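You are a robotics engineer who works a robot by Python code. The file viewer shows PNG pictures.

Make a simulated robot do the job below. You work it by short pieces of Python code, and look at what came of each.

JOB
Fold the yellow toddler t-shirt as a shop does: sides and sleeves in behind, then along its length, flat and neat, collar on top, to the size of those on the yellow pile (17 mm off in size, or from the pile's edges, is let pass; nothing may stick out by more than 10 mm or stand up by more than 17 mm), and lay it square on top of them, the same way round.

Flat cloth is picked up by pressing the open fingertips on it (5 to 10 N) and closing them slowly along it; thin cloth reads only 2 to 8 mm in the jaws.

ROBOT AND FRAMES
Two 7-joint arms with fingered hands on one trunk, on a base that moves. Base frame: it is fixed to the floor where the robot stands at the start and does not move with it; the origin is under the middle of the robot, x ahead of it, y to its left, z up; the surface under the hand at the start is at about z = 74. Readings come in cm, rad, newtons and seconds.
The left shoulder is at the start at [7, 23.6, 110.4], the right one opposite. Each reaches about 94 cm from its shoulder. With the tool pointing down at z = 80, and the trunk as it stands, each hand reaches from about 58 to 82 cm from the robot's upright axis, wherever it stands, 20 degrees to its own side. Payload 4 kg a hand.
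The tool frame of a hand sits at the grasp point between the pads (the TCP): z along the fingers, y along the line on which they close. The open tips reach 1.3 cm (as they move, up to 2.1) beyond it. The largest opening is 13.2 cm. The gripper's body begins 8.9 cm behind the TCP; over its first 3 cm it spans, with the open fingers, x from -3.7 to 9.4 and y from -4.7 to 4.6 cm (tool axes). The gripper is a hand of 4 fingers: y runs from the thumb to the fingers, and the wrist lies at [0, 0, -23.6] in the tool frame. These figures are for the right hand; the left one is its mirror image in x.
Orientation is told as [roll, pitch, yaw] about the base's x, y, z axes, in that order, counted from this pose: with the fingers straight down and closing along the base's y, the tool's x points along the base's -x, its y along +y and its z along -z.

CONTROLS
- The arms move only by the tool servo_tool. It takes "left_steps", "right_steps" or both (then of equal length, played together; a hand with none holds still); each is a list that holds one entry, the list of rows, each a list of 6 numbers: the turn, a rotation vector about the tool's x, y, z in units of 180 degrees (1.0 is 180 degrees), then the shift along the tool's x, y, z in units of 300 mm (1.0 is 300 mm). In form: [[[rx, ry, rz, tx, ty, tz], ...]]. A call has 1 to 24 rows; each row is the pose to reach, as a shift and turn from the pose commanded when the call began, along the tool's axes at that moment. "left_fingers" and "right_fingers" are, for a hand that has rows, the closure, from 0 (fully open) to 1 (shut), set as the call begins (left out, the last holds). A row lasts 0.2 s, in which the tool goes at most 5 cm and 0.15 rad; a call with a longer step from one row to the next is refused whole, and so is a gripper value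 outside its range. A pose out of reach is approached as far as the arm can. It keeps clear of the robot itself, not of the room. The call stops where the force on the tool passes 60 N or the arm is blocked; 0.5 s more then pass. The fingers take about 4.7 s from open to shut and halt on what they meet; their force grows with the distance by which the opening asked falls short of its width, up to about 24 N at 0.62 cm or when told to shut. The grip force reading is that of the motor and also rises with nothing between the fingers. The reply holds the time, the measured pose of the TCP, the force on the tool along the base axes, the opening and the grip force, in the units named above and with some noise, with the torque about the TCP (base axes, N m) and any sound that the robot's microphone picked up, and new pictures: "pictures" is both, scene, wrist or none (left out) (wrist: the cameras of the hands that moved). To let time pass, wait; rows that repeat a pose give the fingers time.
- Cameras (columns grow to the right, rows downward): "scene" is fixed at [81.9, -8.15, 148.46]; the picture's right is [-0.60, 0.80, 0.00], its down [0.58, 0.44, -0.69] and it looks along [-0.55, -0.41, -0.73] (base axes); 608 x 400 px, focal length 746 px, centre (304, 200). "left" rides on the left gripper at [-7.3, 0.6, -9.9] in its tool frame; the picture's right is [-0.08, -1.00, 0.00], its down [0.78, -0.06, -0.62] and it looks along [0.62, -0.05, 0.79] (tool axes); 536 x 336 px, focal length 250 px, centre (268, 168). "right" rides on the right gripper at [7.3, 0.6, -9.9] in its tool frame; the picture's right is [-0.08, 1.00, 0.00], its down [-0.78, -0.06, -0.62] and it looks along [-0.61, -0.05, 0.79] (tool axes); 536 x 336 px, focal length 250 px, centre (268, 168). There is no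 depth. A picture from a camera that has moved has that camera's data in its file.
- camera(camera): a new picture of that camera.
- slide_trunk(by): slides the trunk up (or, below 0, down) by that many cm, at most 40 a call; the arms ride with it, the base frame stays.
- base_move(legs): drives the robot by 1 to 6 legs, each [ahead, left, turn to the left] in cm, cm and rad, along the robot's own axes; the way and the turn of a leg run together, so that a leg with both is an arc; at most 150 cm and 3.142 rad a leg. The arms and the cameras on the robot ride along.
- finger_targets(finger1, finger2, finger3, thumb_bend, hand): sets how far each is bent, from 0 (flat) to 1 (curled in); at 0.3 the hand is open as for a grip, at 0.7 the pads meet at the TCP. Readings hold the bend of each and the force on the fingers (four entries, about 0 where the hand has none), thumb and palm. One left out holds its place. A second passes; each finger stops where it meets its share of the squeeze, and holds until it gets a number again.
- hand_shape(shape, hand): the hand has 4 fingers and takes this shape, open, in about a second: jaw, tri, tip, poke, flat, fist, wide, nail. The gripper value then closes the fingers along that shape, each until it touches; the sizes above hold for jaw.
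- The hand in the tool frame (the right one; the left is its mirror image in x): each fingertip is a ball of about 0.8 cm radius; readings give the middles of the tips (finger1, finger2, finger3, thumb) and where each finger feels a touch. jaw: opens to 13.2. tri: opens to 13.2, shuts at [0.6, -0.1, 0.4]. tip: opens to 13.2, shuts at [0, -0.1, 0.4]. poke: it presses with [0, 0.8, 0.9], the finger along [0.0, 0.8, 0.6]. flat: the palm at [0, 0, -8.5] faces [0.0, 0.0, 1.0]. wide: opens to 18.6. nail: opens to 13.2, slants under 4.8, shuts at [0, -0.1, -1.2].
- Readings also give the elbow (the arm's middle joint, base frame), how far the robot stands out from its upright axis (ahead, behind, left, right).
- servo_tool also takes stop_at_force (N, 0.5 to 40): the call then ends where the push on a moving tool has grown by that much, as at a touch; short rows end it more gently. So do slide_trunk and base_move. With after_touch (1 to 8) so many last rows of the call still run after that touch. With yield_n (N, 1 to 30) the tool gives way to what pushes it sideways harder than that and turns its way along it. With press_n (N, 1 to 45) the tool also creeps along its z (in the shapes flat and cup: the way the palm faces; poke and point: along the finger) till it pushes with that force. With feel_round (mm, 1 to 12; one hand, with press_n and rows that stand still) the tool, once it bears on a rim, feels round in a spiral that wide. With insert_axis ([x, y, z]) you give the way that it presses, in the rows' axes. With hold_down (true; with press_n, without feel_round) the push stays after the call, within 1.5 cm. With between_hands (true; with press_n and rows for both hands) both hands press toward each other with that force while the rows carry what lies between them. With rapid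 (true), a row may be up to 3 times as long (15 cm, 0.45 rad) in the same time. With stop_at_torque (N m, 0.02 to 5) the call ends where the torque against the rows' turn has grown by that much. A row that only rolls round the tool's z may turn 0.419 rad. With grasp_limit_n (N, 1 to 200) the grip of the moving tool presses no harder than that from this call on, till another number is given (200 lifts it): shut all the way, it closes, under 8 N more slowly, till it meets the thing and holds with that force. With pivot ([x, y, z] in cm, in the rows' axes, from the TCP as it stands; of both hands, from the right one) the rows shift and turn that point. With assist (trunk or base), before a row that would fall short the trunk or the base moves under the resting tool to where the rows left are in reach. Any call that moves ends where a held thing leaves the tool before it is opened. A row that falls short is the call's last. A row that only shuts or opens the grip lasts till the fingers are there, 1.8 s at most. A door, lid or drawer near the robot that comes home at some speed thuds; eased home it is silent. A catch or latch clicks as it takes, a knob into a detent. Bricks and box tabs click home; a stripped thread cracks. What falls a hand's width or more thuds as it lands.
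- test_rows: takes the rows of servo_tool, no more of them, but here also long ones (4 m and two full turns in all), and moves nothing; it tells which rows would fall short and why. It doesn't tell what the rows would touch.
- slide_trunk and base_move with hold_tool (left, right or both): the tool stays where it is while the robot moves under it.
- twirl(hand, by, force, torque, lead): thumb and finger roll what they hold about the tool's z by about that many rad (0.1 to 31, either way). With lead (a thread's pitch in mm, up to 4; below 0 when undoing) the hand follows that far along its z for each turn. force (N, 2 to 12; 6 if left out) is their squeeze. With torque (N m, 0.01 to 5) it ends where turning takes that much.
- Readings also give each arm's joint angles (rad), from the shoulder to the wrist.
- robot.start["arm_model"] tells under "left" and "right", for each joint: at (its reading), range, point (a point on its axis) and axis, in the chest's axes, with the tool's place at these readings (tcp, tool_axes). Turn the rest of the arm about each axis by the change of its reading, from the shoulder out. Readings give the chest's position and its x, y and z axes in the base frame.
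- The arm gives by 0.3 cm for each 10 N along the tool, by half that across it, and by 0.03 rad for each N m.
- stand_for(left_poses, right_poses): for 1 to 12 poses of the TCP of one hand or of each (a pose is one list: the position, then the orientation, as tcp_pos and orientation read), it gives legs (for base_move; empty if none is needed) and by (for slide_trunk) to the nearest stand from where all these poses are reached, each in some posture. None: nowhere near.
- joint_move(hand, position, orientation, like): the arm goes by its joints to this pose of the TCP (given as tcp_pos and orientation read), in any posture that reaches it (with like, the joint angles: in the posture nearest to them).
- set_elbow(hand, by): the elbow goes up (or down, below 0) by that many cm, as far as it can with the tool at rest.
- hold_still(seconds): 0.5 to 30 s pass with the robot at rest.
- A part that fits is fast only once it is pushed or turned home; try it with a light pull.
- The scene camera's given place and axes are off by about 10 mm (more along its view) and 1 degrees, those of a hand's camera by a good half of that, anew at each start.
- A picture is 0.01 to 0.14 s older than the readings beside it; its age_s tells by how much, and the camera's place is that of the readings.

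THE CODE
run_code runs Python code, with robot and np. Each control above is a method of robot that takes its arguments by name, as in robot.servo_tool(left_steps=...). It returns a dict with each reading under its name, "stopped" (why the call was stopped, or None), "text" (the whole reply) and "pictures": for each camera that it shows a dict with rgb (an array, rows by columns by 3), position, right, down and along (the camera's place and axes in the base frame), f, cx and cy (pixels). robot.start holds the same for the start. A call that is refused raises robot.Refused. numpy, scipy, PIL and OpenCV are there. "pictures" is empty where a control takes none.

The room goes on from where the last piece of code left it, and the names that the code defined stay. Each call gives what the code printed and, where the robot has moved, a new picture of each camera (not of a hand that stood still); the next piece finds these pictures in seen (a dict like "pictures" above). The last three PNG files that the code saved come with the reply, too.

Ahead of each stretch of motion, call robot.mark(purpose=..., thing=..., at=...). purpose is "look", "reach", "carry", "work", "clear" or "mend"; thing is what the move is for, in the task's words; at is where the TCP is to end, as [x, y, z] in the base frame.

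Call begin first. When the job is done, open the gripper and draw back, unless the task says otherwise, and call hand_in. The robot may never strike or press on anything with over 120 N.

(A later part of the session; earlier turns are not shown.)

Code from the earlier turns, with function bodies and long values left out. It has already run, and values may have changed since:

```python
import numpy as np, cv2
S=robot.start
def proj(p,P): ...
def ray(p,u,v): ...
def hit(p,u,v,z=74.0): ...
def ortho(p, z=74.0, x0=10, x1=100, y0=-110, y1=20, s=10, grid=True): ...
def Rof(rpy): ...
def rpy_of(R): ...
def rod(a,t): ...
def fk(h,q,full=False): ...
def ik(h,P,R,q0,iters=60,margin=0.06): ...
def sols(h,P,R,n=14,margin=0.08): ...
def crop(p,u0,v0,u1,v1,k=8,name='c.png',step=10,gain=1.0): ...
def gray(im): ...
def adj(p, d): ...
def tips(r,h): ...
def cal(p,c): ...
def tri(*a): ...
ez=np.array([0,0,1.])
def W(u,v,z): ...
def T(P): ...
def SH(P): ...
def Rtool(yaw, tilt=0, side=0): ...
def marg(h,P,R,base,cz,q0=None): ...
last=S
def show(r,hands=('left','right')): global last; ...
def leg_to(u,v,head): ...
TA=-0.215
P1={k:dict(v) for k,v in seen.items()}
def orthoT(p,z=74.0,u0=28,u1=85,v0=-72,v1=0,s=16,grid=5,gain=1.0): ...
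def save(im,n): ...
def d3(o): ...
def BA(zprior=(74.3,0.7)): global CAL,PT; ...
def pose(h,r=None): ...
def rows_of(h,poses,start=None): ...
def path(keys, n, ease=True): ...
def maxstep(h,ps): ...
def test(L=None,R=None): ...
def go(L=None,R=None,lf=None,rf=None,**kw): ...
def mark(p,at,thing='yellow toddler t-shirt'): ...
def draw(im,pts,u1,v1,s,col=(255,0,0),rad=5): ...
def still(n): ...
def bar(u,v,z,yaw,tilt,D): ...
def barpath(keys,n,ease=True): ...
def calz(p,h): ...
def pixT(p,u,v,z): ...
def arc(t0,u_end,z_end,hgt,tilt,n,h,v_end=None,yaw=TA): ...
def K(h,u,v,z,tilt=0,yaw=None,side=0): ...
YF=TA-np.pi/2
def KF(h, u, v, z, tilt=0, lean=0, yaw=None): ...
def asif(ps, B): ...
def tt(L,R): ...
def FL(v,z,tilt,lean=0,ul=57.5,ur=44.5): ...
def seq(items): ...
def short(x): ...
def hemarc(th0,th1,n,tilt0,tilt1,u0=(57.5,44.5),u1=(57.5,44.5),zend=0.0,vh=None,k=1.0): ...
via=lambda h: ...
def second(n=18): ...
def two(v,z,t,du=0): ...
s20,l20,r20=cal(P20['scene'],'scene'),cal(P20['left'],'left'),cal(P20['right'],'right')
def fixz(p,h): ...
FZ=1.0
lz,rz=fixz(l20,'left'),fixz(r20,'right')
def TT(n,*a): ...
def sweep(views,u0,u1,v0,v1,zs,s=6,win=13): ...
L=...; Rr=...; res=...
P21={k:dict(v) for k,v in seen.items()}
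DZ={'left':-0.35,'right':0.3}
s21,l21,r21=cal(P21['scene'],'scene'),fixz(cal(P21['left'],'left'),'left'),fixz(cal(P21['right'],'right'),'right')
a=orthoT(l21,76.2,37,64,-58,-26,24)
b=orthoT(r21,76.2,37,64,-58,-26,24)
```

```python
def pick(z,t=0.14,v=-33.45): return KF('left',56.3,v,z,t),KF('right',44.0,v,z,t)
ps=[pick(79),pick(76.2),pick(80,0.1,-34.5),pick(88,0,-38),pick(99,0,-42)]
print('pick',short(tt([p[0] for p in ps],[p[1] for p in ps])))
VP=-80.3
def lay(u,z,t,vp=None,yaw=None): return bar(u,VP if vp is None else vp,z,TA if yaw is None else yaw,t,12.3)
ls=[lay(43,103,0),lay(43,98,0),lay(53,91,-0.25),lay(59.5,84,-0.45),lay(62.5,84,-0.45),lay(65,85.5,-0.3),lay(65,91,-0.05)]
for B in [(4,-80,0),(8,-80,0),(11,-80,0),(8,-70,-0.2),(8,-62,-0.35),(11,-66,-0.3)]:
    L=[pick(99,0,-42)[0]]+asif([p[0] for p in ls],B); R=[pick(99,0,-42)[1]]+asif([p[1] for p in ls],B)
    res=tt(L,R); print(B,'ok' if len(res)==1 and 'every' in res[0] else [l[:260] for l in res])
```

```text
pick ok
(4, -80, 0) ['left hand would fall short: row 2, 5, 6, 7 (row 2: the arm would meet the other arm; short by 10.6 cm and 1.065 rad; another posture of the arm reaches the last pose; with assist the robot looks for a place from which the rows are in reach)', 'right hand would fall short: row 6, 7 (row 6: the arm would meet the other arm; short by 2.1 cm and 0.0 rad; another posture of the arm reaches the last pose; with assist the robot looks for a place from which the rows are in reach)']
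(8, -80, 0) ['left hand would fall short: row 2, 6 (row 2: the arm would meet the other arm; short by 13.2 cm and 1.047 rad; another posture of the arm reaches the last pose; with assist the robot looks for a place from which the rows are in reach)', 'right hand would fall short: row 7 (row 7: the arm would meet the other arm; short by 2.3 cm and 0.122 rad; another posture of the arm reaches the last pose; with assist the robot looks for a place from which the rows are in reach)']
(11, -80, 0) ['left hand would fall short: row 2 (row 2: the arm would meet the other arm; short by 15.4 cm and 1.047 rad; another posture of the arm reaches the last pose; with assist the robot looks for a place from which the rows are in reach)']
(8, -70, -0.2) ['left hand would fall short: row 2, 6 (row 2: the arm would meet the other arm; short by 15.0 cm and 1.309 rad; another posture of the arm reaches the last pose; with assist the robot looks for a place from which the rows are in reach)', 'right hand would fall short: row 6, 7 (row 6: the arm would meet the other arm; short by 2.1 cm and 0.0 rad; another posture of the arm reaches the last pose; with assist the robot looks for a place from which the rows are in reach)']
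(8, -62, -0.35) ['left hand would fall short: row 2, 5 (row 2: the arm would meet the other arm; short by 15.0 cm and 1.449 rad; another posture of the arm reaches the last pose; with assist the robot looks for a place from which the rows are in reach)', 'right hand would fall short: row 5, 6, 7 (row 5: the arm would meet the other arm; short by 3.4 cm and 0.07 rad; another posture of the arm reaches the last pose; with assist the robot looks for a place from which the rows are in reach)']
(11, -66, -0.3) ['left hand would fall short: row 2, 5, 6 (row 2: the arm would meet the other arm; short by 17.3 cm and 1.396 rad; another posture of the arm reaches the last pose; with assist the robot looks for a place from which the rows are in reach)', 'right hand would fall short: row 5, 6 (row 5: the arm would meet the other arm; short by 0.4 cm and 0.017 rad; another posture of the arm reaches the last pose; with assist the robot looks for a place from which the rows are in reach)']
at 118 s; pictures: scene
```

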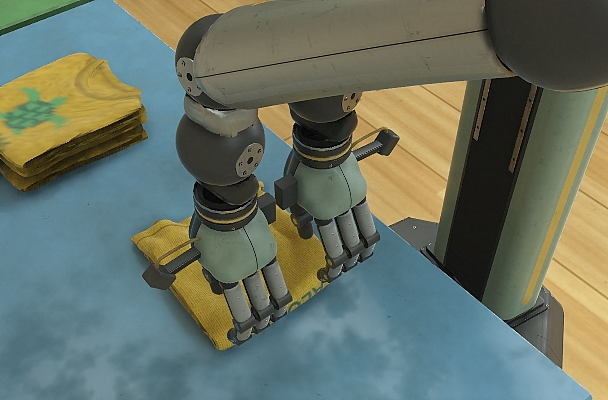

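```python
def asif(ps,B):
    x,y,h=last['robot x, y, heading']; b=W(B[0],B[1],0); Q=rod(ez,h-(TA+B[2])); dz=(last['chest position'][2]-B[3]) if len(B)>3 else 0
    return [(np.array([x,y,0])+Q@(P-b)+dz*ez,Q@R) for P,R in ps]
DS=13.0
def lay(u,z,t,vp=None,yaw=None): return bar(u,VP if vp is None else vp,z,TA if yaw is None else yaw,t,DS)
hd=last['robot x, y, heading'][2]
turn=[bar(50,-36,85,YF,0,DS),bar(50,-42,97,YF+0.2,0,DS),bar(50,-47,101,YF+0.55,0,DS),bar(50,-50,102,YF+0.95,0,DS),bar(49,-51,102,hd,0,DS)]
print(short(tt([p[0] for p in turn],[p[1] for p in turn])))
for tm in (-0.3,-0.45):
  ls=[lay(43,101,0),lay(43,98,0),lay(48,95,tm*0.25),lay(53,91,tm*0.5),lay(59.5,84,tm),lay(62.5,84,tm),lay(64.5,85.5,tm*0.6),lay(64.5,91,-0.05)]
  for B in [(4,-80,0,118),(8,-80,0,118),(11,-80,0,118),(8,-80,0,110),(8,-80,0,124),(11,-80,0,124),(4,-80,0,110)]:
    L=[p[0] for p in turn]+asif([p[0] for p in ls],B); R=[p[1] for p in turn]+asif([p[1] for p in ls],B)
    res=tt(L,R); print(tm,B,'ok' if len(res)==1 and 'every' in res[0] else [l[:130] for l in res])
```

```text
ok
-0.3 (4, -80, 0, 118) ['left hand would fall short: row 10, 11 (row 10: the arm would meet the other arm; short by 2.4 cm and 0.035 rad; another posture o']
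-0.3 (8, -80, 0, 118) ['left hand would fall short: row 11 (row 11: the arm would meet the other arm; short by 1.8 cm and 0.0 rad; another posture of the ']
-0.3 (11, -80, 0, 118) ok
-0.3 (8, -80, 0, 110) ['left hand would fall short: row 11 (row 11: the arm would meet the other arm; short by 1.9 cm and 0.0 rad; another posture of the ']
-0.3 (8, -80, 0, 124) ['left hand would fall short: row 11 (row 11: the arm would meet the other arm; short by 1.9 cm and 0.0 rad; another posture of the ']
-0.3 (11, -80, 0, 124) ok
-0.3 (4, -80, 0, 110) ['left hand would fall short: row 10, 11, 12 (row 10: the arm would meet the other arm; short by 3.4 cm and 0.052 rad; another postu']
-0.45 (4, -80, 0, 118) ['left hand would fall short: row 10, 11 (row 10: the arm would meet the other arm; short by 5.8 cm and 0.14 rad; another posture of', 'right hand would fall short: row 11 (row 11: the arm would meet the other arm; short by 2.1 cm and 0.0 rad; another posture of the']
-0.45 (8, -80, 0, 118) ['left hand would fall short: row 10, 11, 12 (row 10: the arm would meet the other arm; short by 2.4 cm and 0.052 rad; another postu']
-0.45 (11, -80, 0, 118) ['left hand would fall short: row 10 (row 10: the arm would meet the other arm; short by 0.8 cm and 0.017 rad; another posture of th']
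-0.45 (8, -80, 0, 110) ['left hand would fall short: row 10, 11, 12 (row 10: the arm would meet the other arm; short by 3.3 cm and 0.07 rad; another postur']
-0.45 (8, -80, 0, 124) ['left hand would fall short: row 10, 11, 12 (row 10: the arm would meet the other arm; short by 2.4 cm and 0.052 rad; another postu']
-0.45 (11, -80, 0, 124) ['left hand would fall short: row 10 (row 10: the arm would meet the other arm; short by 0.8 cm and 0.017 rad; another posture of th']
-0.45 (4, -80, 0, 110) ['left hand would fall short: row 10, 11, 12 (row 10: the arm would meet the other arm; short by 2.5 cm and 0.052 rad; another postu', 'right hand would fall short: row 10, 11, 12 (row 10: the arm would meet the other arm; short by 2.6 cm and 0.07 rad; another postu']
at 118 s; pictures: scene
```

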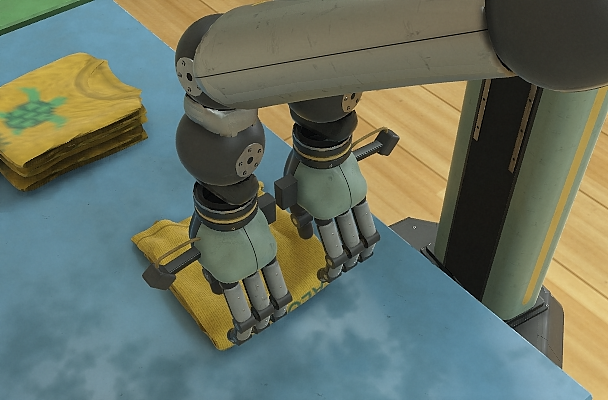

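```python
def bar2(u,v,z,yaw,tilt,D,sp):
    (Pl,_),(Pr,_)=bar(u,v,z,yaw,tilt,D); return (Pl,Rtool(yaw,tilt,-sp)),(Pr,Rtool(yaw,tilt,sp))
for tm,sp in [(-0.3,0.06),(-0.45,0.06),(-0.45,0.12),(-0.6,0.12)]:
  ls=[bar2(u,VP,z,TA,t,DS,sp) for u,z,t in [(43,101,0),(43,98,0),(48,95,tm*0.25),(53,91,tm*0.5),(59.5,84,tm),(62.5,84,tm),(64.5,85.5,tm*0.6),(64.5,91,-0.05)]]
  for B in [(5,-80,0,118),(8,-80,0,118),(11,-80,0,118),(13,-80,0,118)]:
    L=[p[0] for p in turn]+asif([p[0] for p in ls],B); R=[p[1] for p in turn]+asif([p[1] for p in ls],B)
    res=tt(L,R); print(tm,sp,B,'ok' if len(res)==1 and 'every' in res[0] else [l[:130] for l in res])
print(last['stands out'],last['chest position'])
# how far the column / chest stand ahead of the base axis
s=cal(P21['scene'],'scene'); bx=np.array(last['robot x, y, heading'])
for z in (25,30):
    for uv in [(483,322),(437,268),(545,292)]:
        X=hit(s,*uv,z); print(z,uv,(rod(ez,bx[2]).T@(X-[bx[0],bx[1],0])).round(1))
```

```text
-0.3 0.06 (5, -80, 0, 118) ok
-0.3 0.06 (8, -80, 0, 118) ok
-0.3 0.06 (11, -80, 0, 118) ok
-0.3 0.06 (13, -80, 0, 118) ok
-0.45 0.06 (5, -80, 0, 118) ['left hand would fall short: row 11 (row 11: the arm would meet the other arm; short by 2.0 cm and 0.0 rad; another posture of the ', 'right hand would fall short: row 11 (row 11: the arm would meet the other arm; short by 0.7 cm and 0.0 rad; another posture of the']
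-0.45 0.06 (8, -80, 0, 118) ok
-0.45 0.06 (11, -80, 0, 118) ok
-0.45 0.06 (13, -80, 0, 118) ok
-0.45 0.12 (5, -80, 0, 118) ok
-0.45 0.12 (8, -80, 0, 118) ok
-0.45 0.12 (11, -80, 0, 118) ok
-0.45 0.12 (13, -80, 0, 118) ['right hand would fall short: row 7 (row 7: joint 4, 5 at its end (1 is at the shoulder); short by 2.1 cm and 0.0 rad; another post']
-0.6 0.12 (5, -80, 0, 118) ['left hand would fall short: row 10, 11, 12 (row 10: joint 3 at its end (1 is at the shoulder); short by 0.7 cm and 0.017 rad; anot', 'right hand would fall short: row 10, 11, 12 (row 10: joint 3 at its end (1 is at the shoulder); short by 0.7 cm and 0.017 rad; ano']
-0.6 0.12 (8, -80, 0, 118) ['left hand would fall short: row 11 (row 11: joint 3 at its end (1 is at the shoulder); short by 1.2 cm and 0.0 rad; another postur', 'right hand would fall short: row 11 (row 11: joint 3 at its end (1 is at the shoulder); short by 1.0 cm and 0.0 rad; another postu']
-0.6 0.12 (11, -80, 0, 118) ok
-0.6 0.12 (13, -80, 0, 118) ['right hand would fall short: row 7 (row 7: joint 4, 5 at its end (1 is at the shoulder); short by 2.1 cm and 0.0 rad; another post']
[60.0, 29.0, 48.0, 31.0] [-5.08, -43.47, 118.35]
25 (483, 322) [-5.4  8.5 25. ]
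25 (437, 268) [-5.8 -7.  25. ]
25 (545, 292) [-21.2   9.   25. ]
30 (483, 322) [-2.4 10.8 30. ]
30 (437, 268) [-2.8 -4.1 30. ]
30 (545, 292) [-17.6  11.3  30. ]
at 118 s; pictures: scene
```

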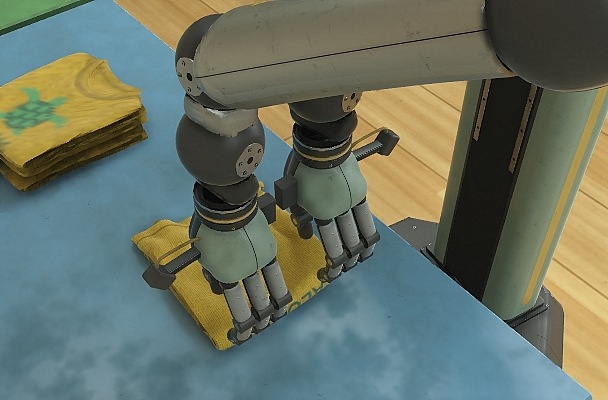

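```python
def pick(z,t=0.115,v=-33.5): return KF('left',56.65,v,z,t),KF('right',43.65,v,z,t)
ks=[pick(79.5),pick(76.6)]
L=path([pose('left')]+[k[0] for k in ks],6); Rr=path([pose('right')]+[k[1] for k in ks],6)
res=short(tt(L,Rr)); print(res)
if res=='ok':
    mark('reach',Rr[-1][0]); go(L=L,R=Rr,lf=0.70,rf=0.70)
    r=show(robot.servo_tool(left_steps=still(7),right_steps=still(7),press_n=8))
    for h in ('left','right'): print(r[h+'_fingertips'],r[h+'_moment'],[T(x).round(1) for x in tips(r,h)])
```

```text
ok
t 120.7 stopped None base [-5.71, -43.71, -0.383] chest z 118.19
  left T [ 56.6  -33.54  76.25] rpy [-0.115, 0.002, -0.211] F [0.3, 0.1, 0.3] w 4.13 gf 0.1 ff [0.0, 0.0, 0.0, 0.1, 0.1, 0.0]
     q [1.766, 0.644, -2.206, 1.836, -0.922, 0.049, -1.82] elbow [ 46.  -8. 122.]
  right T [ 43.74 -33.56  76.95] rpy [-0.115, 0.0, -0.213] F [-0.1, 0.1, 0.9] w 4.02 gf 0.1 ff [0.0, 0.0, 0.0, 0.0, 0.0, 0.0]
     q [1.543, -0.403, -1.88, 1.337, -1.388, 0.042, 1.58] elbow [ 40. -57. 116.]
t 122.6 stopped None base [-5.7, -43.71, -0.383] chest z 118.23
  left T [ 56.61 -33.59  75.6 ] rpy [-0.118, 0.0, -0.209] F [1.4, 1.6, 9.1] w 3.82 gf 0.0 ff [0.0, 1.7, 2.3, 0.0, 0.1, 0.0]
     q [1.749, 0.642, -2.208, 1.824, -0.909, 0.04, -1.829] elbow [ 47.  -8. 122.]
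  right T [ 43.64 -33.63  76.26] rpy [-0.119, 0.0, -0.213] F [0.5, 0.6, 6.0] w 3.98 gf 0.1 ff [0.1, 0.0, 0.1, 0.0, 0.1, 0.1]
     q [1.531, -0.41, -1.894, 1.323, -1.382, 0.035, 1.574] elbow [ 40. -57. 116.]
[[-2.26, 2.73, 0.5], [0.05, 2.67, 0.57], [2.32, 2.84, 0.44], [-0.01, -2.86, 0.41]] [-0.08, 0.12, 0.0] [array([ 58.9, -30.9,  74.8]), array([ 56.5, -31. ,  74.7]), array([ 54.3, -30.8,  74.8]), array([ 56.6, -36.5,  75.5])]
[[2.25, 2.75, 0.45], [0.08, 2.86, 0.49], [-2.27, 2.89, 0.51], [0.01, -2.93, 0.38]] [-0.18, 0.06, 0.0] [array([ 41.4, -31. ,  75.5]), array([ 43.6, -30.9,  75.4]), array([ 45.9, -30.8,  75.4]), array([ 43.6, -36.6,  76.2])]
at 123 s; pictures: scene, right, left
```

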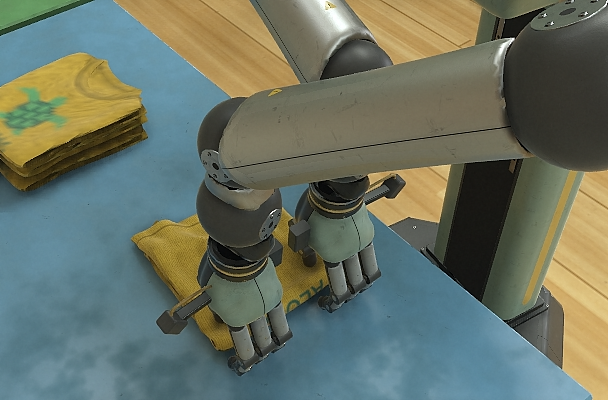

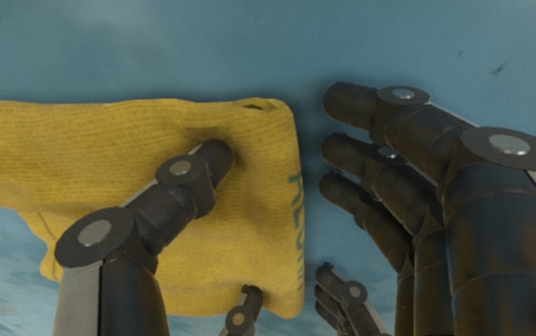

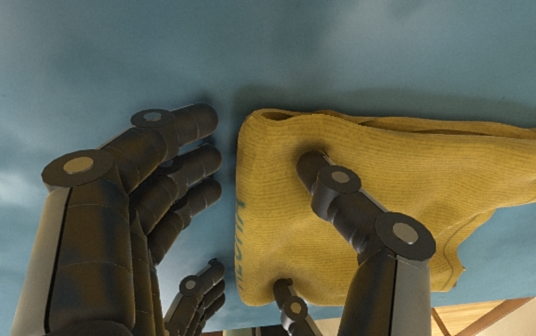

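```python
r=show(robot.servo_tool(left_steps=still(5),right_steps=still(5),left_fingers=0.975,right_fingers=0.975,press_n=7,pictures='both'))
for h in ('left','right'): print(r[h+'_fingertips'],r[h+'_bend'],r[h+'_moment'])
P22=r['pictures']
a=crop(P22['left'],190,70,390,320,4,'c1.png',gain=1.4); b=crop(P22['right'],150,70,350,320,4,'c1.png',gain=1.5); save(np.hstack([a,b]),'c1.png')
crop(P22['scene'],120,200,380,390,6,'c2.png',gain=1.4)
```

```text
t 125.7 stopped None base [-5.7, -43.71, -0.383] chest z 118.23
  left T [ 56.59 -33.74  75.54] rpy [-0.117, 0.002, -0.211] F [-0.4, 0.7, 7.4] w 1.05 gf 24.1 ff [0.0, 0.0, 0.0, 0.0, 0.0, 0.1]
     q [1.747, 0.639, -2.208, 1.822, -0.909, 0.04, -1.829] elbow [ 47.  -8. 122.]
  right T [ 43.71 -33.73  76.14] rpy [-0.115, -0.002, -0.211] F [1.1, 0.3, 7.2] w 0.94 gf 24.1 ff [0.0, 0.0, 0.0, 0.0, 0.0, 0.0]
     q [1.529, -0.405, -1.895, 1.326, -1.377, 0.033, 1.571] elbow [ 40. -57. 116.]
[[-2.33, 0.34, 0.16], [0.0, 0.74, 0.45], [2.31, 0.45, 0.26], [-0.01, -1.25, 0.09]] [0.73, 0.7, 0.72, 0.65] [-0.08, 0.09, -0.02]
[[2.34, -0.17, 0.1], [0.1, 0.97, 0.5], [-2.35, 0.1, 0.29], [-0.08, -1.26, -0.01]] [0.74, 0.69, 0.74, 0.65] [-0.05, 0.03, 0.04]
at 126 s; pictures: scene, right, left, c1.png, c2.png
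```

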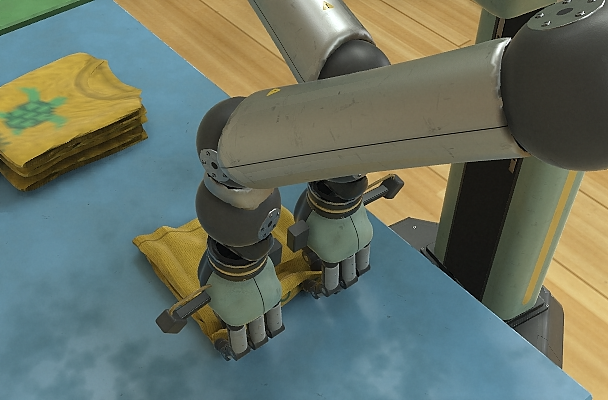

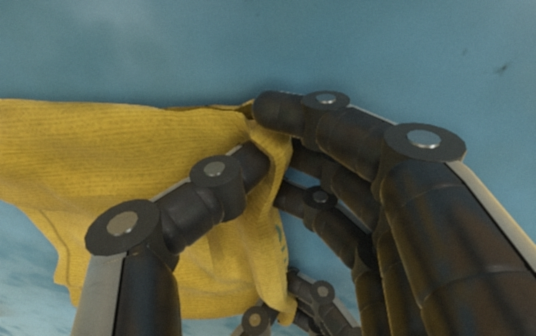

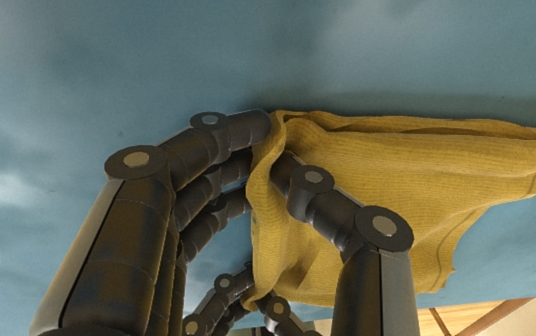

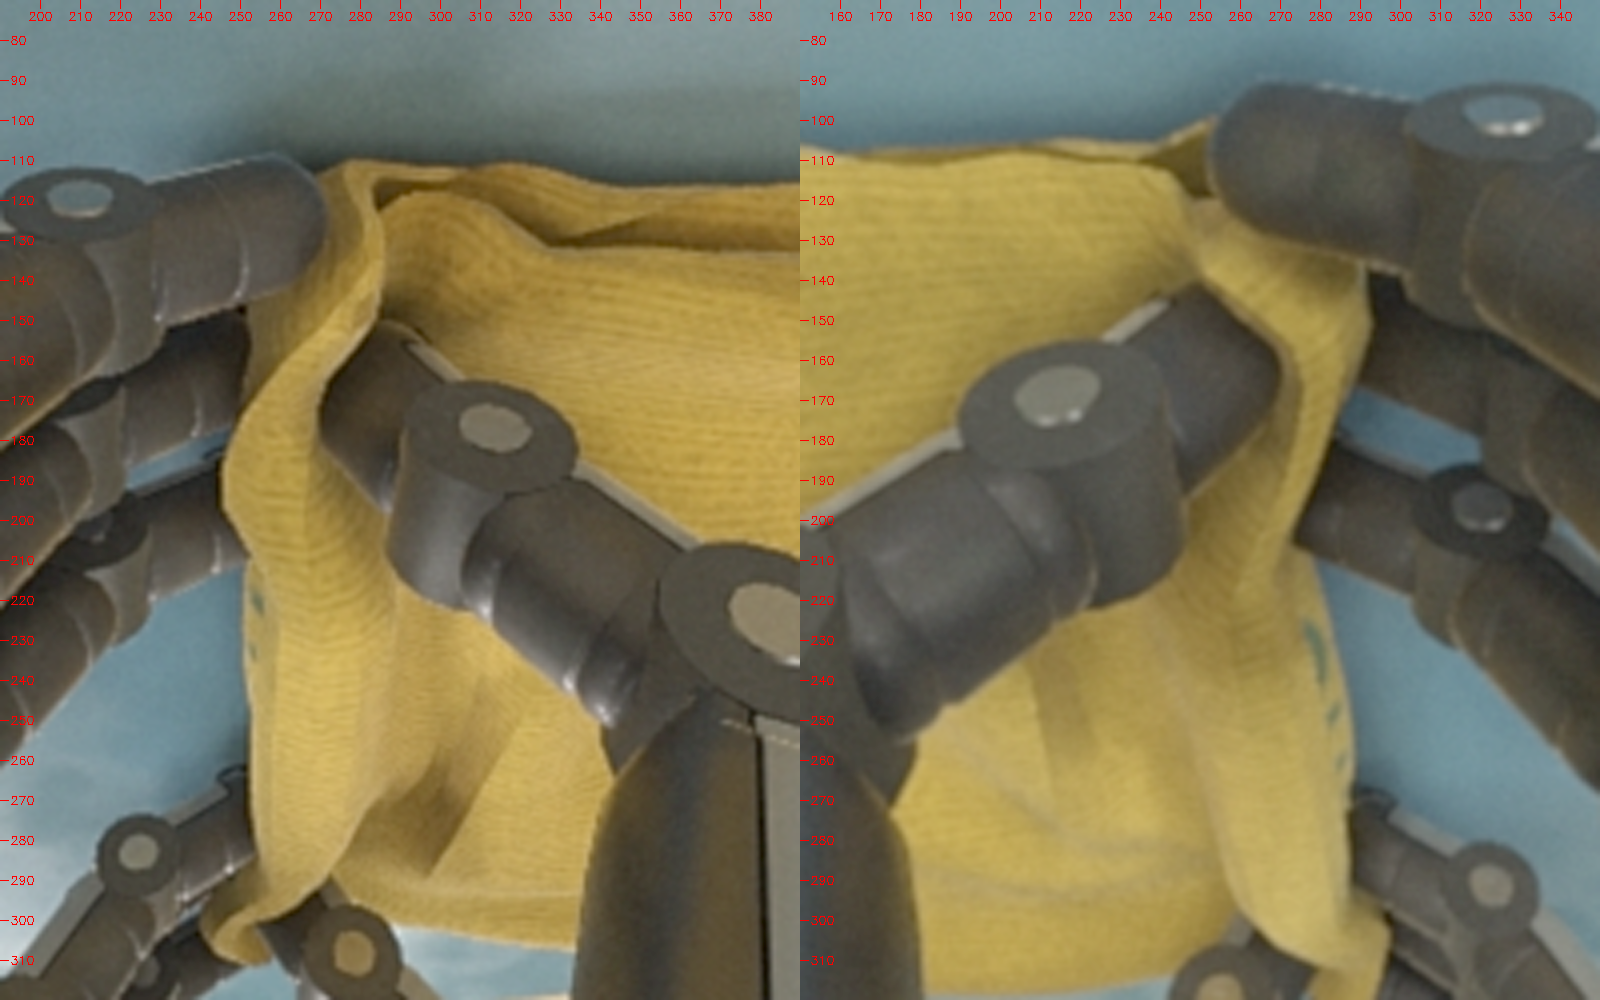

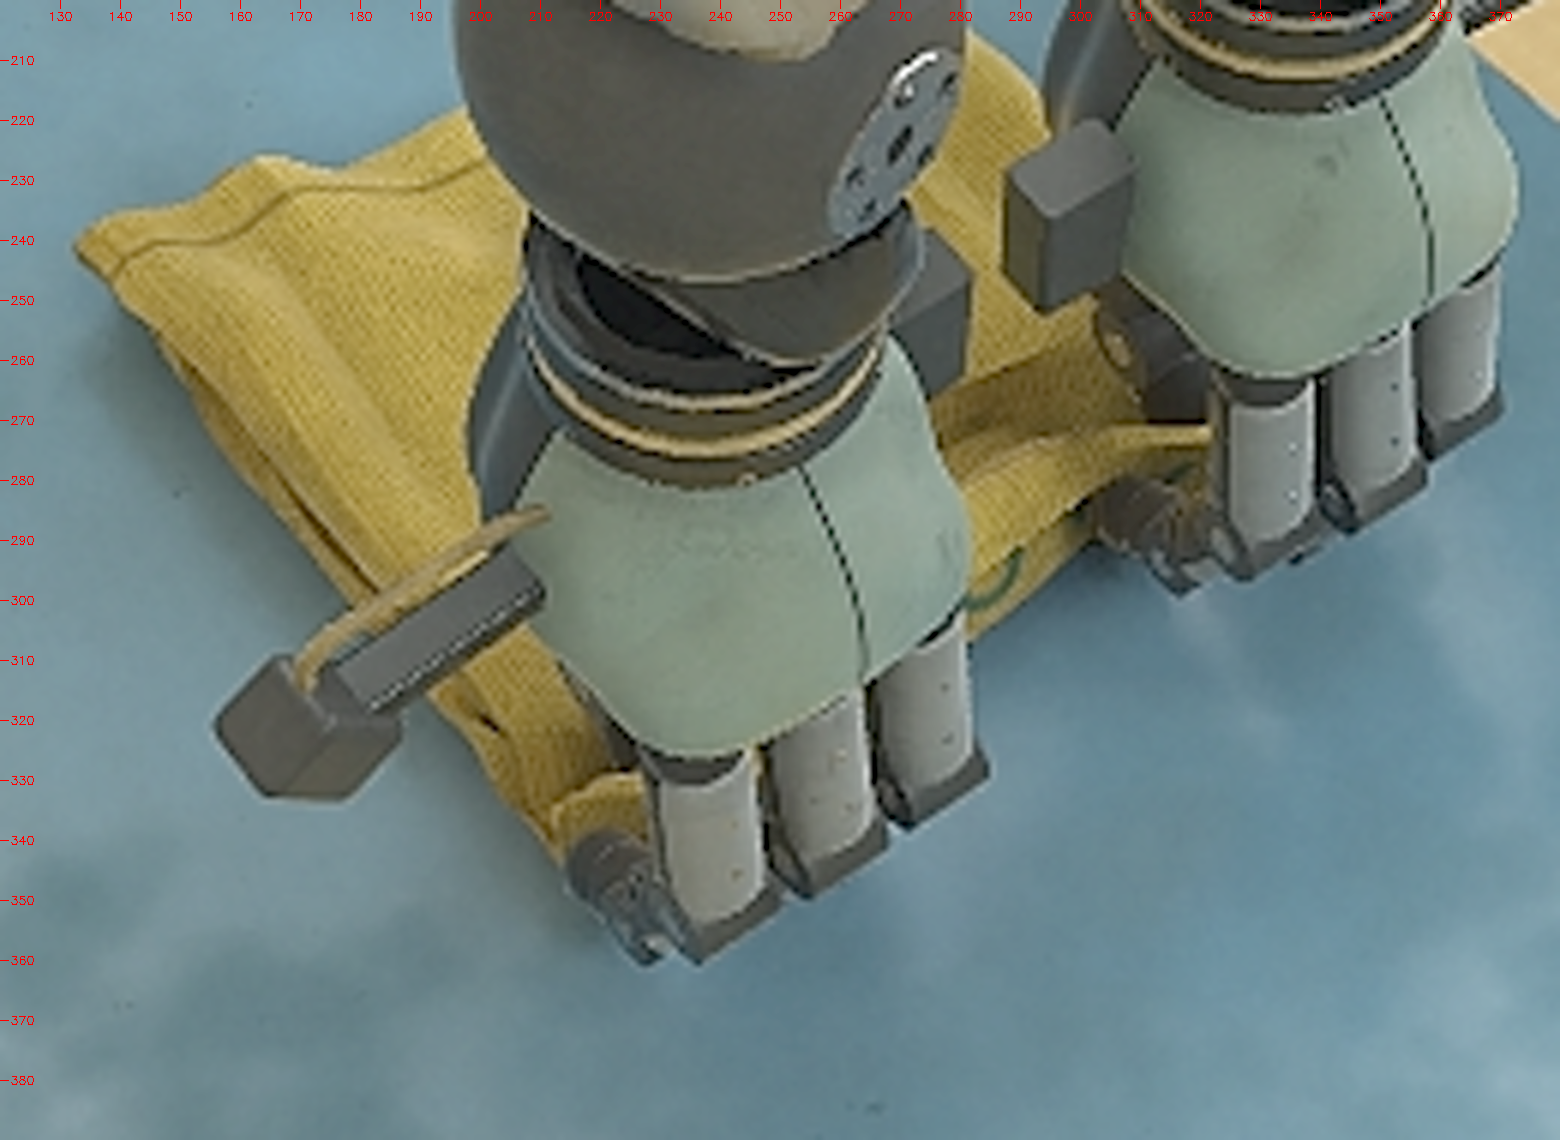

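```python
DS=float(np.linalg.norm((pose('left')[0]-pose('right')[0])[:2])); print(DS)
ks=[bar2(50.15,-34.6,81,YF,0.06,DS,0),bar2(50.15,-37,90,YF,0,DS,0),bar2(50.1,-42,100.5,YF+0.08,0,DS,0.02)]
L=path([pose('left')]+[k[0] for k in ks],17); Rr=path([pose('right')]+[k[1] for k in ks],17)
res=short(tt(L,Rr)); print(res,maxstep('left',L))
if res=='ok':
    mark('carry',W(62,-80.3,84)); r=go(L=L,R=Rr,pictures='both'); print(r['left_fingertips'],r['right_fingertips'])
    P23=r['pictures']
    a=crop(P23['left'],170,0,390,336,4,'c1.png',gain=1.4); b=crop(P23['right'],150,0,370,336,4,'c1.png',gain=1.5); save(np.hstack([a,b]),'c1.png')
    crop(P23['scene'],100,100,380,350,5,'c2.png',gain=1.4)
```

```text
12.879208050186941
ok (np.float64(1.824098864525702), 0.01649985989483641)
t 130.4 stopped None base [-5.71, -43.71, -0.383] chest z 118.34
  left T [ 56.48 -41.48  99.86] rpy [0.005, 0.021, -0.136] F [0.5, 0.3, -0.2] w 0.23 gf 1.3 ff [0.0, 0.0, 0.0, 0.0, 0.0, 0.0]
     q [2.189, 0.389, -2.028, 1.775, -1.264, 0.532, -1.564] elbow [ 44. -16. 136.]
  right T [ 43.6  -42.48 100.51] rpy [0.002, -0.016, -0.14] F [0.3, -0.2, -0.2] w 0.04 gf 0.1 ff [0.0, 0.1, 0.1, 0.0, 0.1, 0.0]
     q [2.201, 0.016, -1.765, 1.885, -1.189, 0.522, 1.672] elbow [ 35. -70. 138.]
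[[-2.31, 0.56, 0.57], [-0.05, 0.66, 0.71], [2.34, 0.52, 0.51], [0.0, -1.56, 0.4]] [[2.3, 0.31, 0.45], [0.01, 0.49, 0.64], [-2.31, 0.03, 0.56], [-0.01, -1.65, 0.37]]
at 130 s; pictures: scene, right, left, c1.png, c2.png
```

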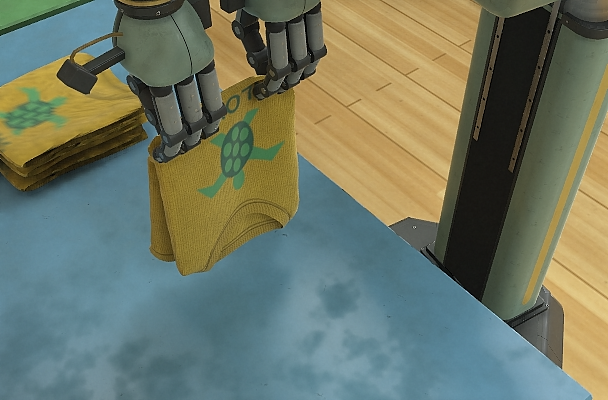

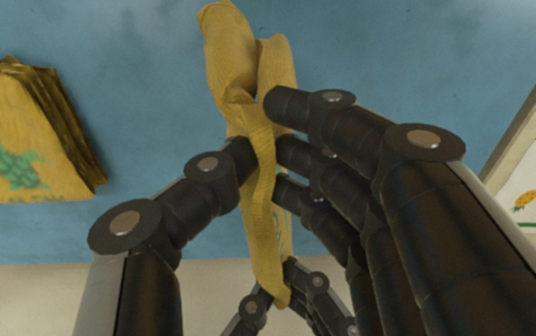

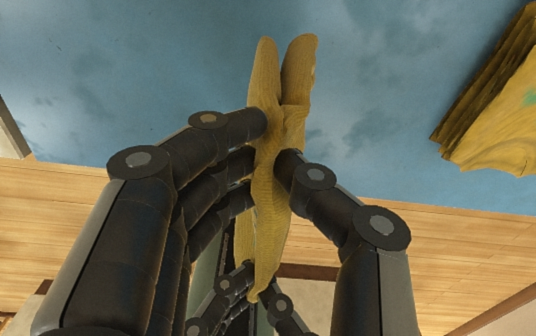

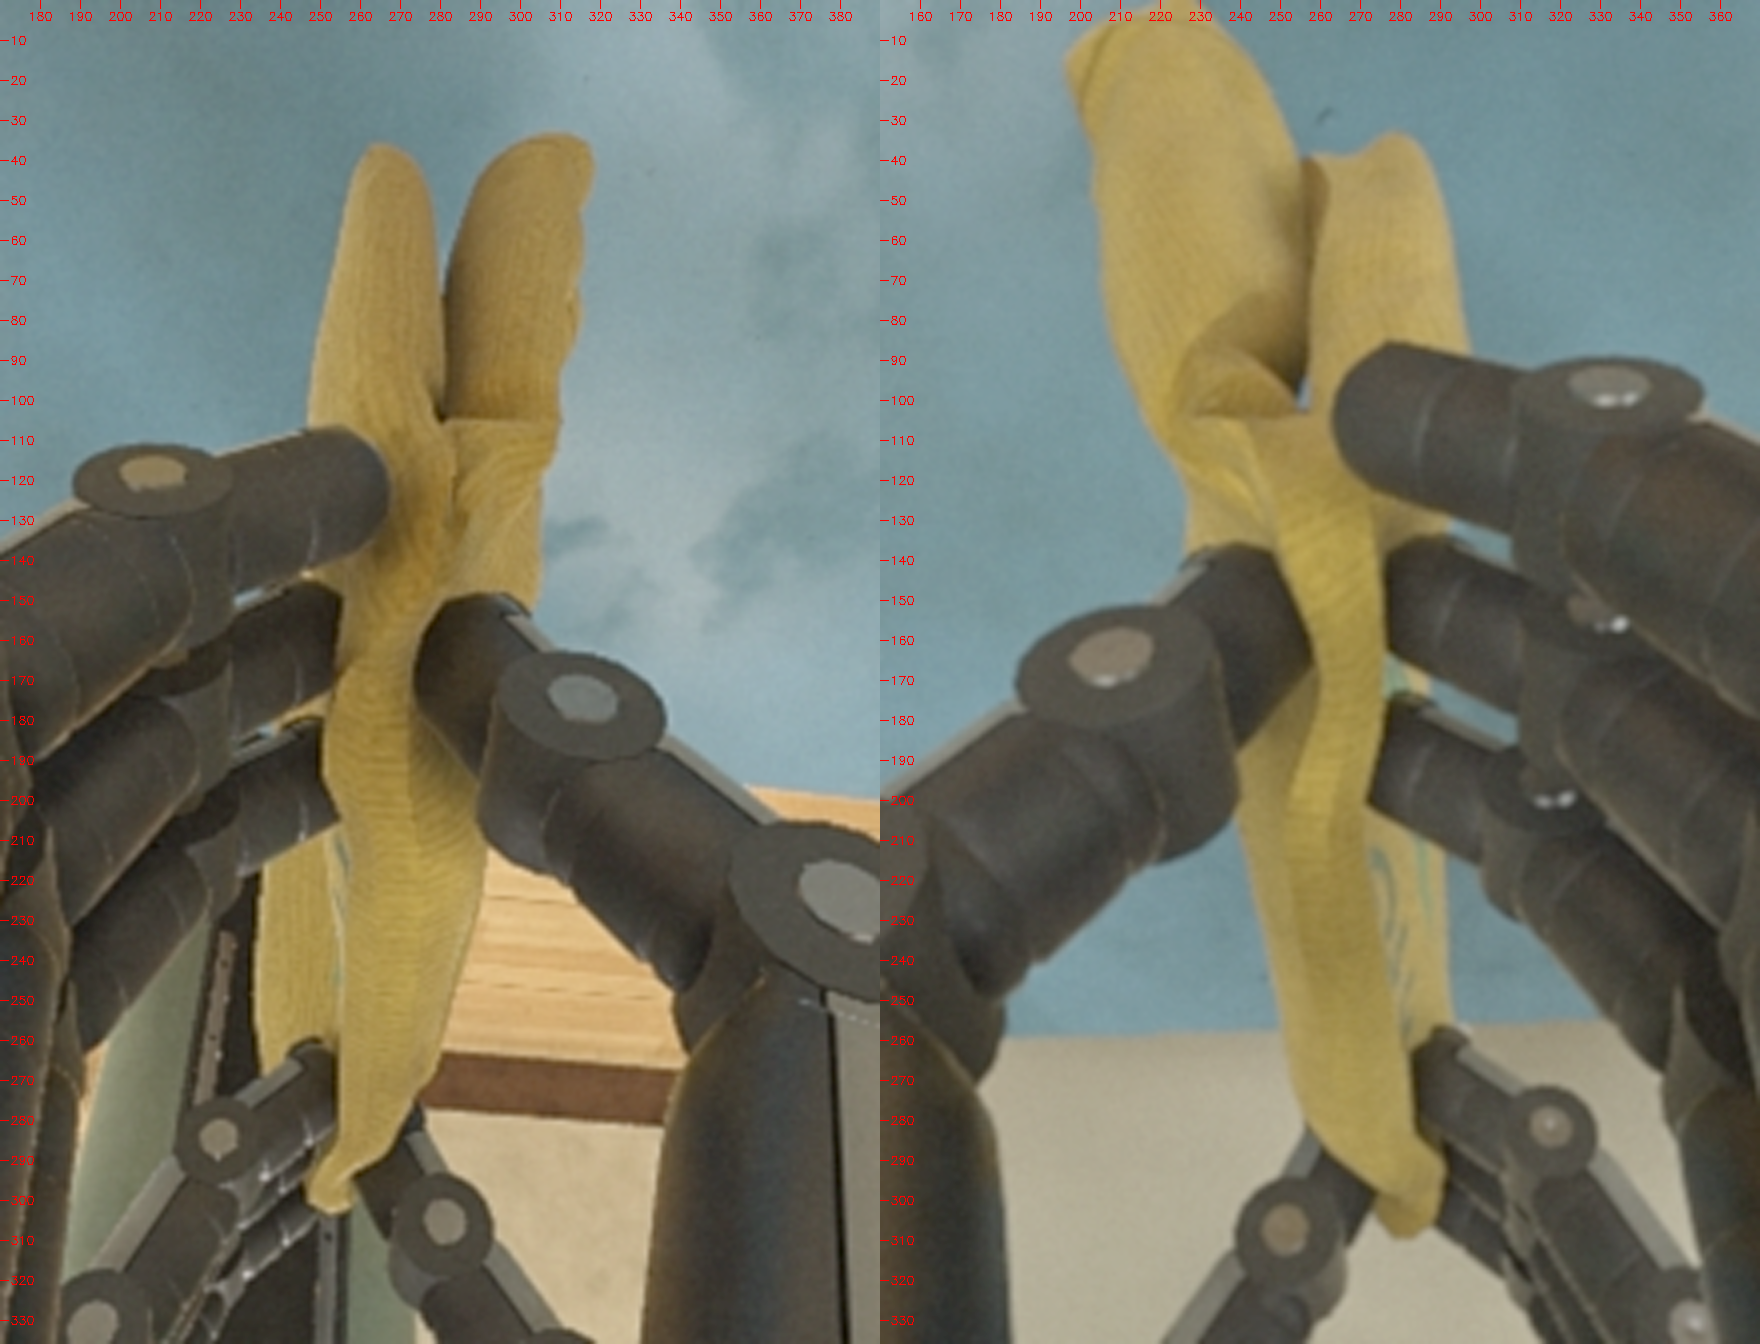

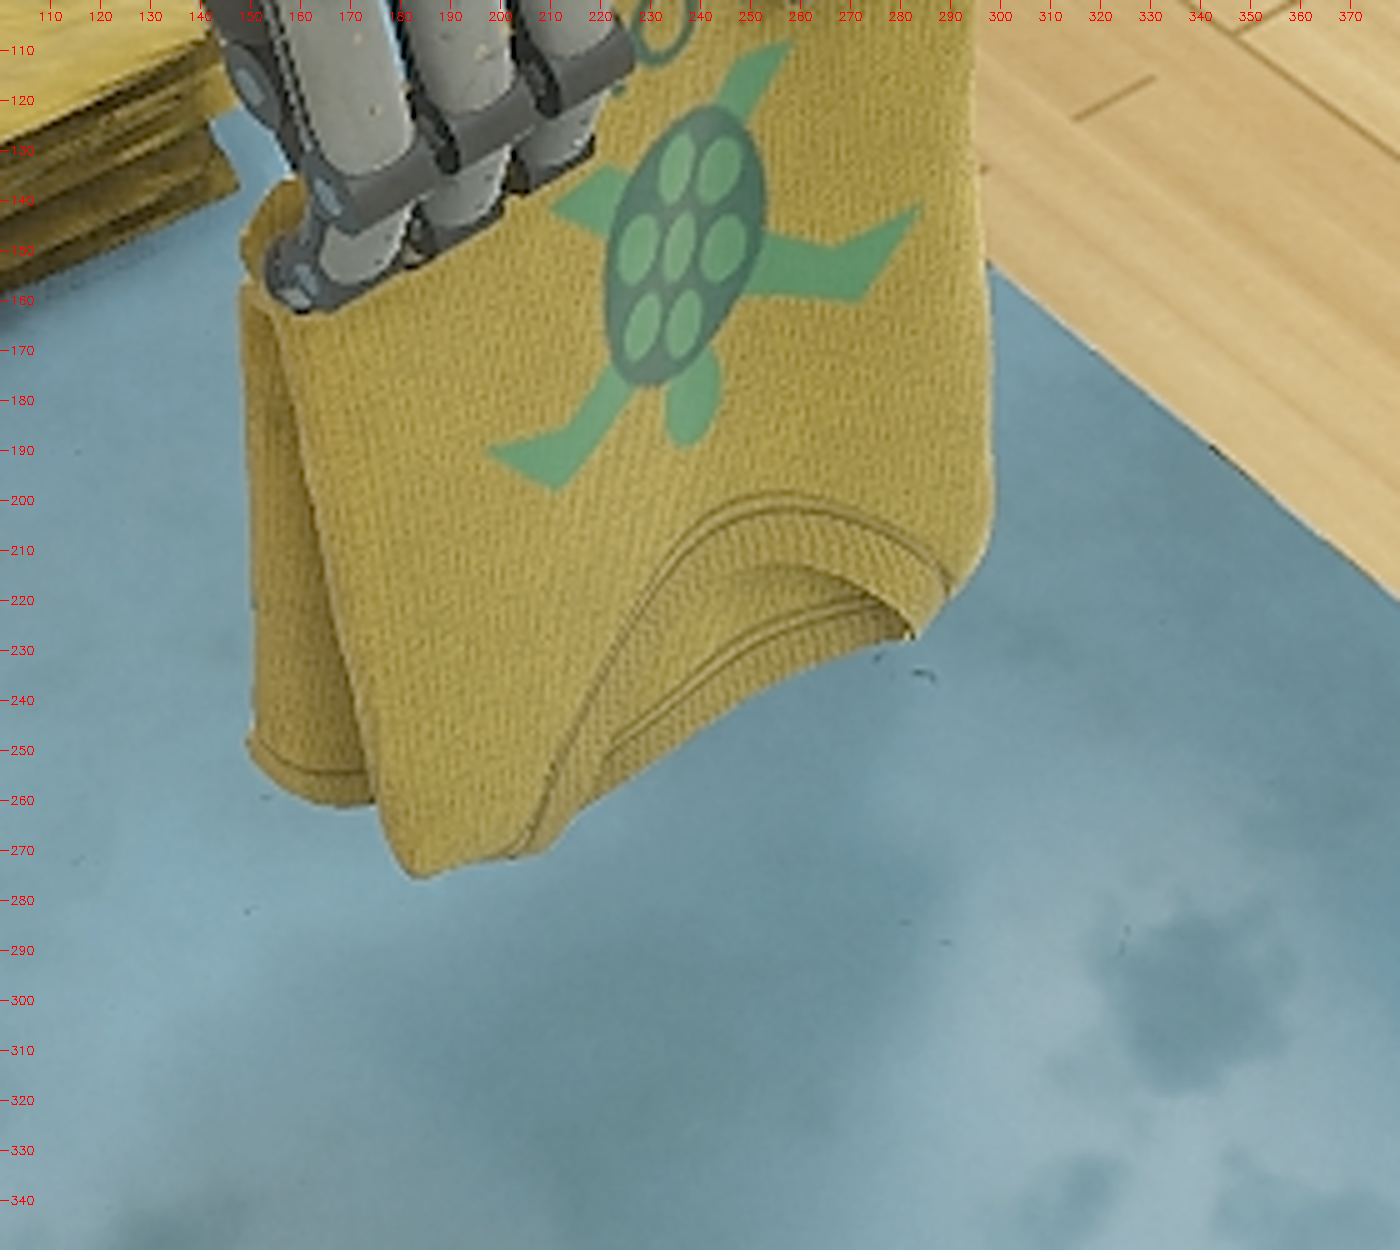

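```python
s23=cal(P23['scene'],'scene'); l23=fixz(cal(P23['left'],'left'),'left'); r23=fixz(cal(P23['right'],'right'),'right')
M=(pose('left')[0]+pose('right')[0])/2; yw=YF+0.08; nrm=-np.array([np.cos(yw),np.sin(yw),0]); lat=np.array([-np.sin(yw),np.cos(yw),0])
def onplane(p,uv,off):
    d=ray(p,*uv); t=((M+off*nrm-p['position'])@nrm)/(d@nrm); X=p['position']+t*d; return np.array([(X-M)@lat,X[2]-M[2]]).round(1)
for off in (0.5,1.3,2.1):
    print(off,{n:onplane(s23,uv,off).tolist() for n,uv in dict(tipN=(282.5,228),tipF=(209,270),turtle=(236,149),shF=(183,276),O=(233,104)).items()})
print('far shoulder',T(tri((s23,(183,276)),(l23,(265,36)))[0]),'far hem',T(tri((s23,(149.5,248)),(l23,(316,40)))[0]),T(M))
# pile from all calibrated views
rc1=fixz(cal(P1['right'],'right'),'right'); scc=cal(S['pictures']['scene'],'scene')
save(np.hstack([orthoT(cal(P1['right'],'right'),79.3,40,70,-94,-66,24),orthoT(scc,79.3,40,70,-94,-66,24)]),'c1.png')
crop(P23['right'],0,40,130,215,6,'c2.png',gain=1.4)
```

```text
0.5 {'tipN': [-6.7, -23.1], 'tipF': [5.1, -21.4], 'turtle': [-0.4, -5.6], 'shF': [8.7, -19.4], 'O': [-0.5, 0.4]}
1.3 {'tipN': [-6.0, -21.9], 'tipF': [5.6, -20.2], 'turtle': [0.2, -4.7], 'shF': [9.1, -18.3], 'O': [0.1, 1.2]}
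2.1 {'tipN': [-5.3, -20.7], 'tipF': [6.1, -19.1], 'turtle': [0.8, -3.8], 'shF': [9.6, -17.1], 'O': [0.7, 2.0]}
far shoulder [ 58.387 -41.212  80.224] far hem [ 59.18  -46.679  80.934] [ 50.038 -41.976 100.185]
at 130 s; pictures: c1.png, c2.png
```

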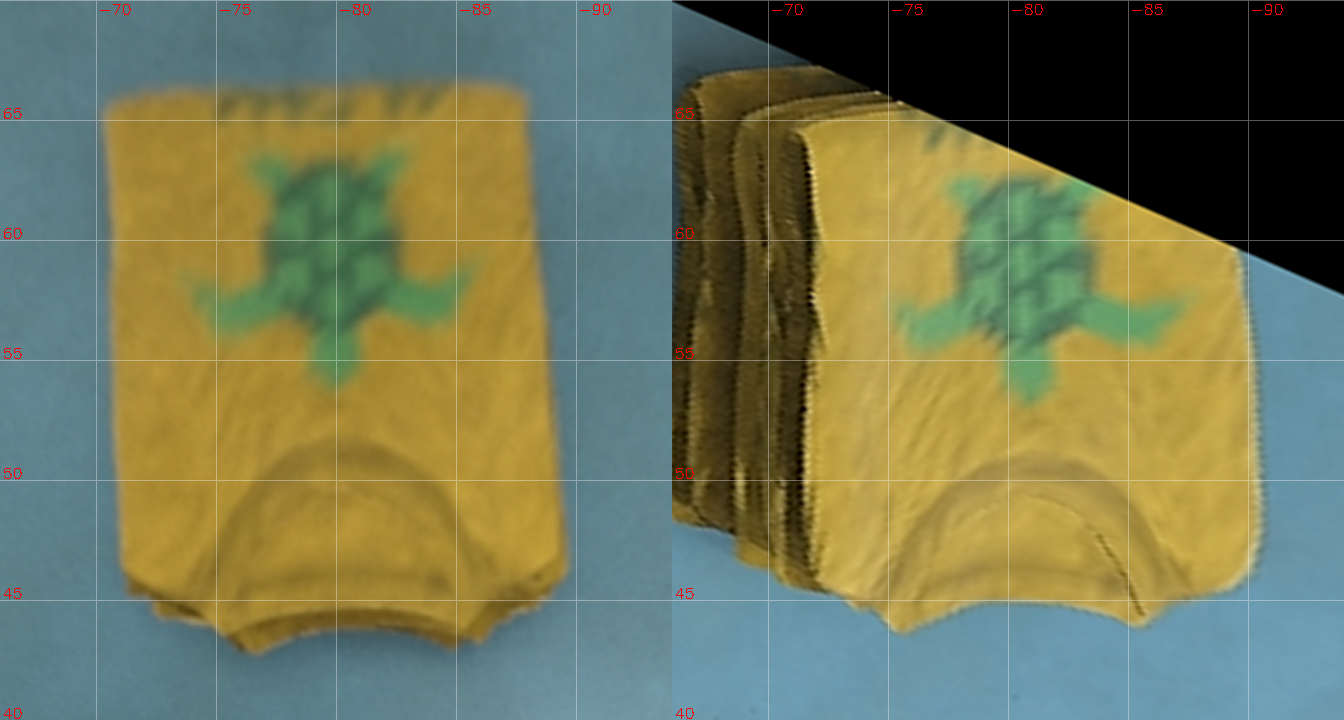

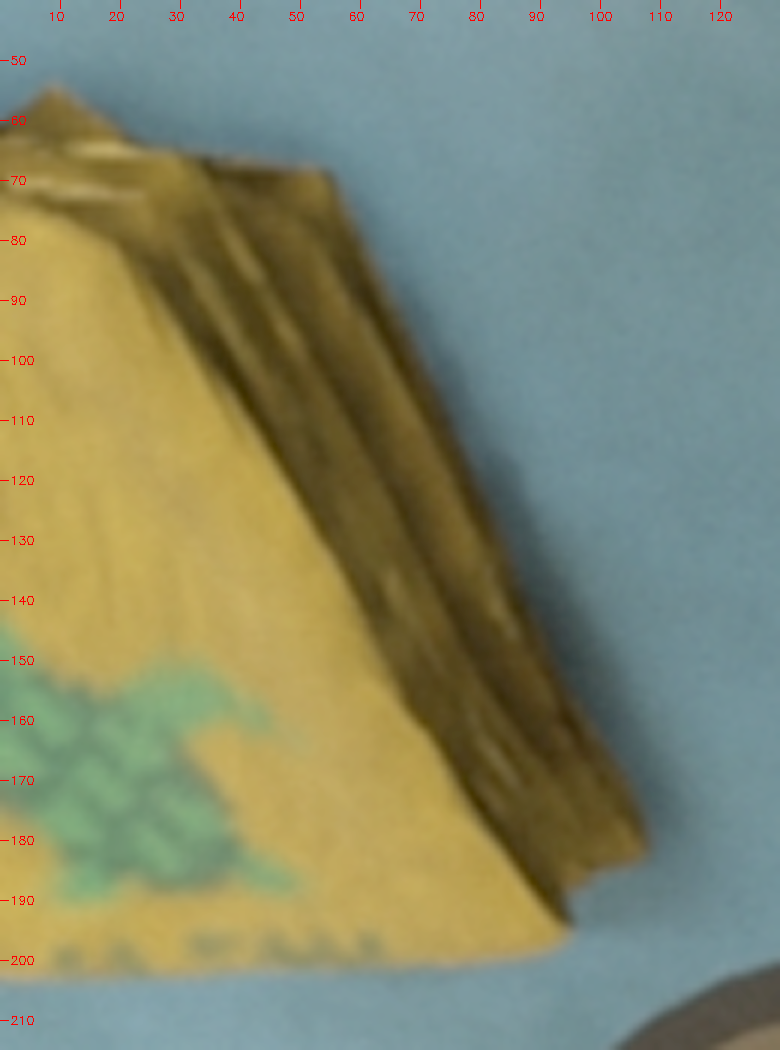

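```python
crop(P23['scene'],195,55,305,165,10,'c1.png',gain=1.5)
```

```text
at 130 s; pictures: c1.png
```

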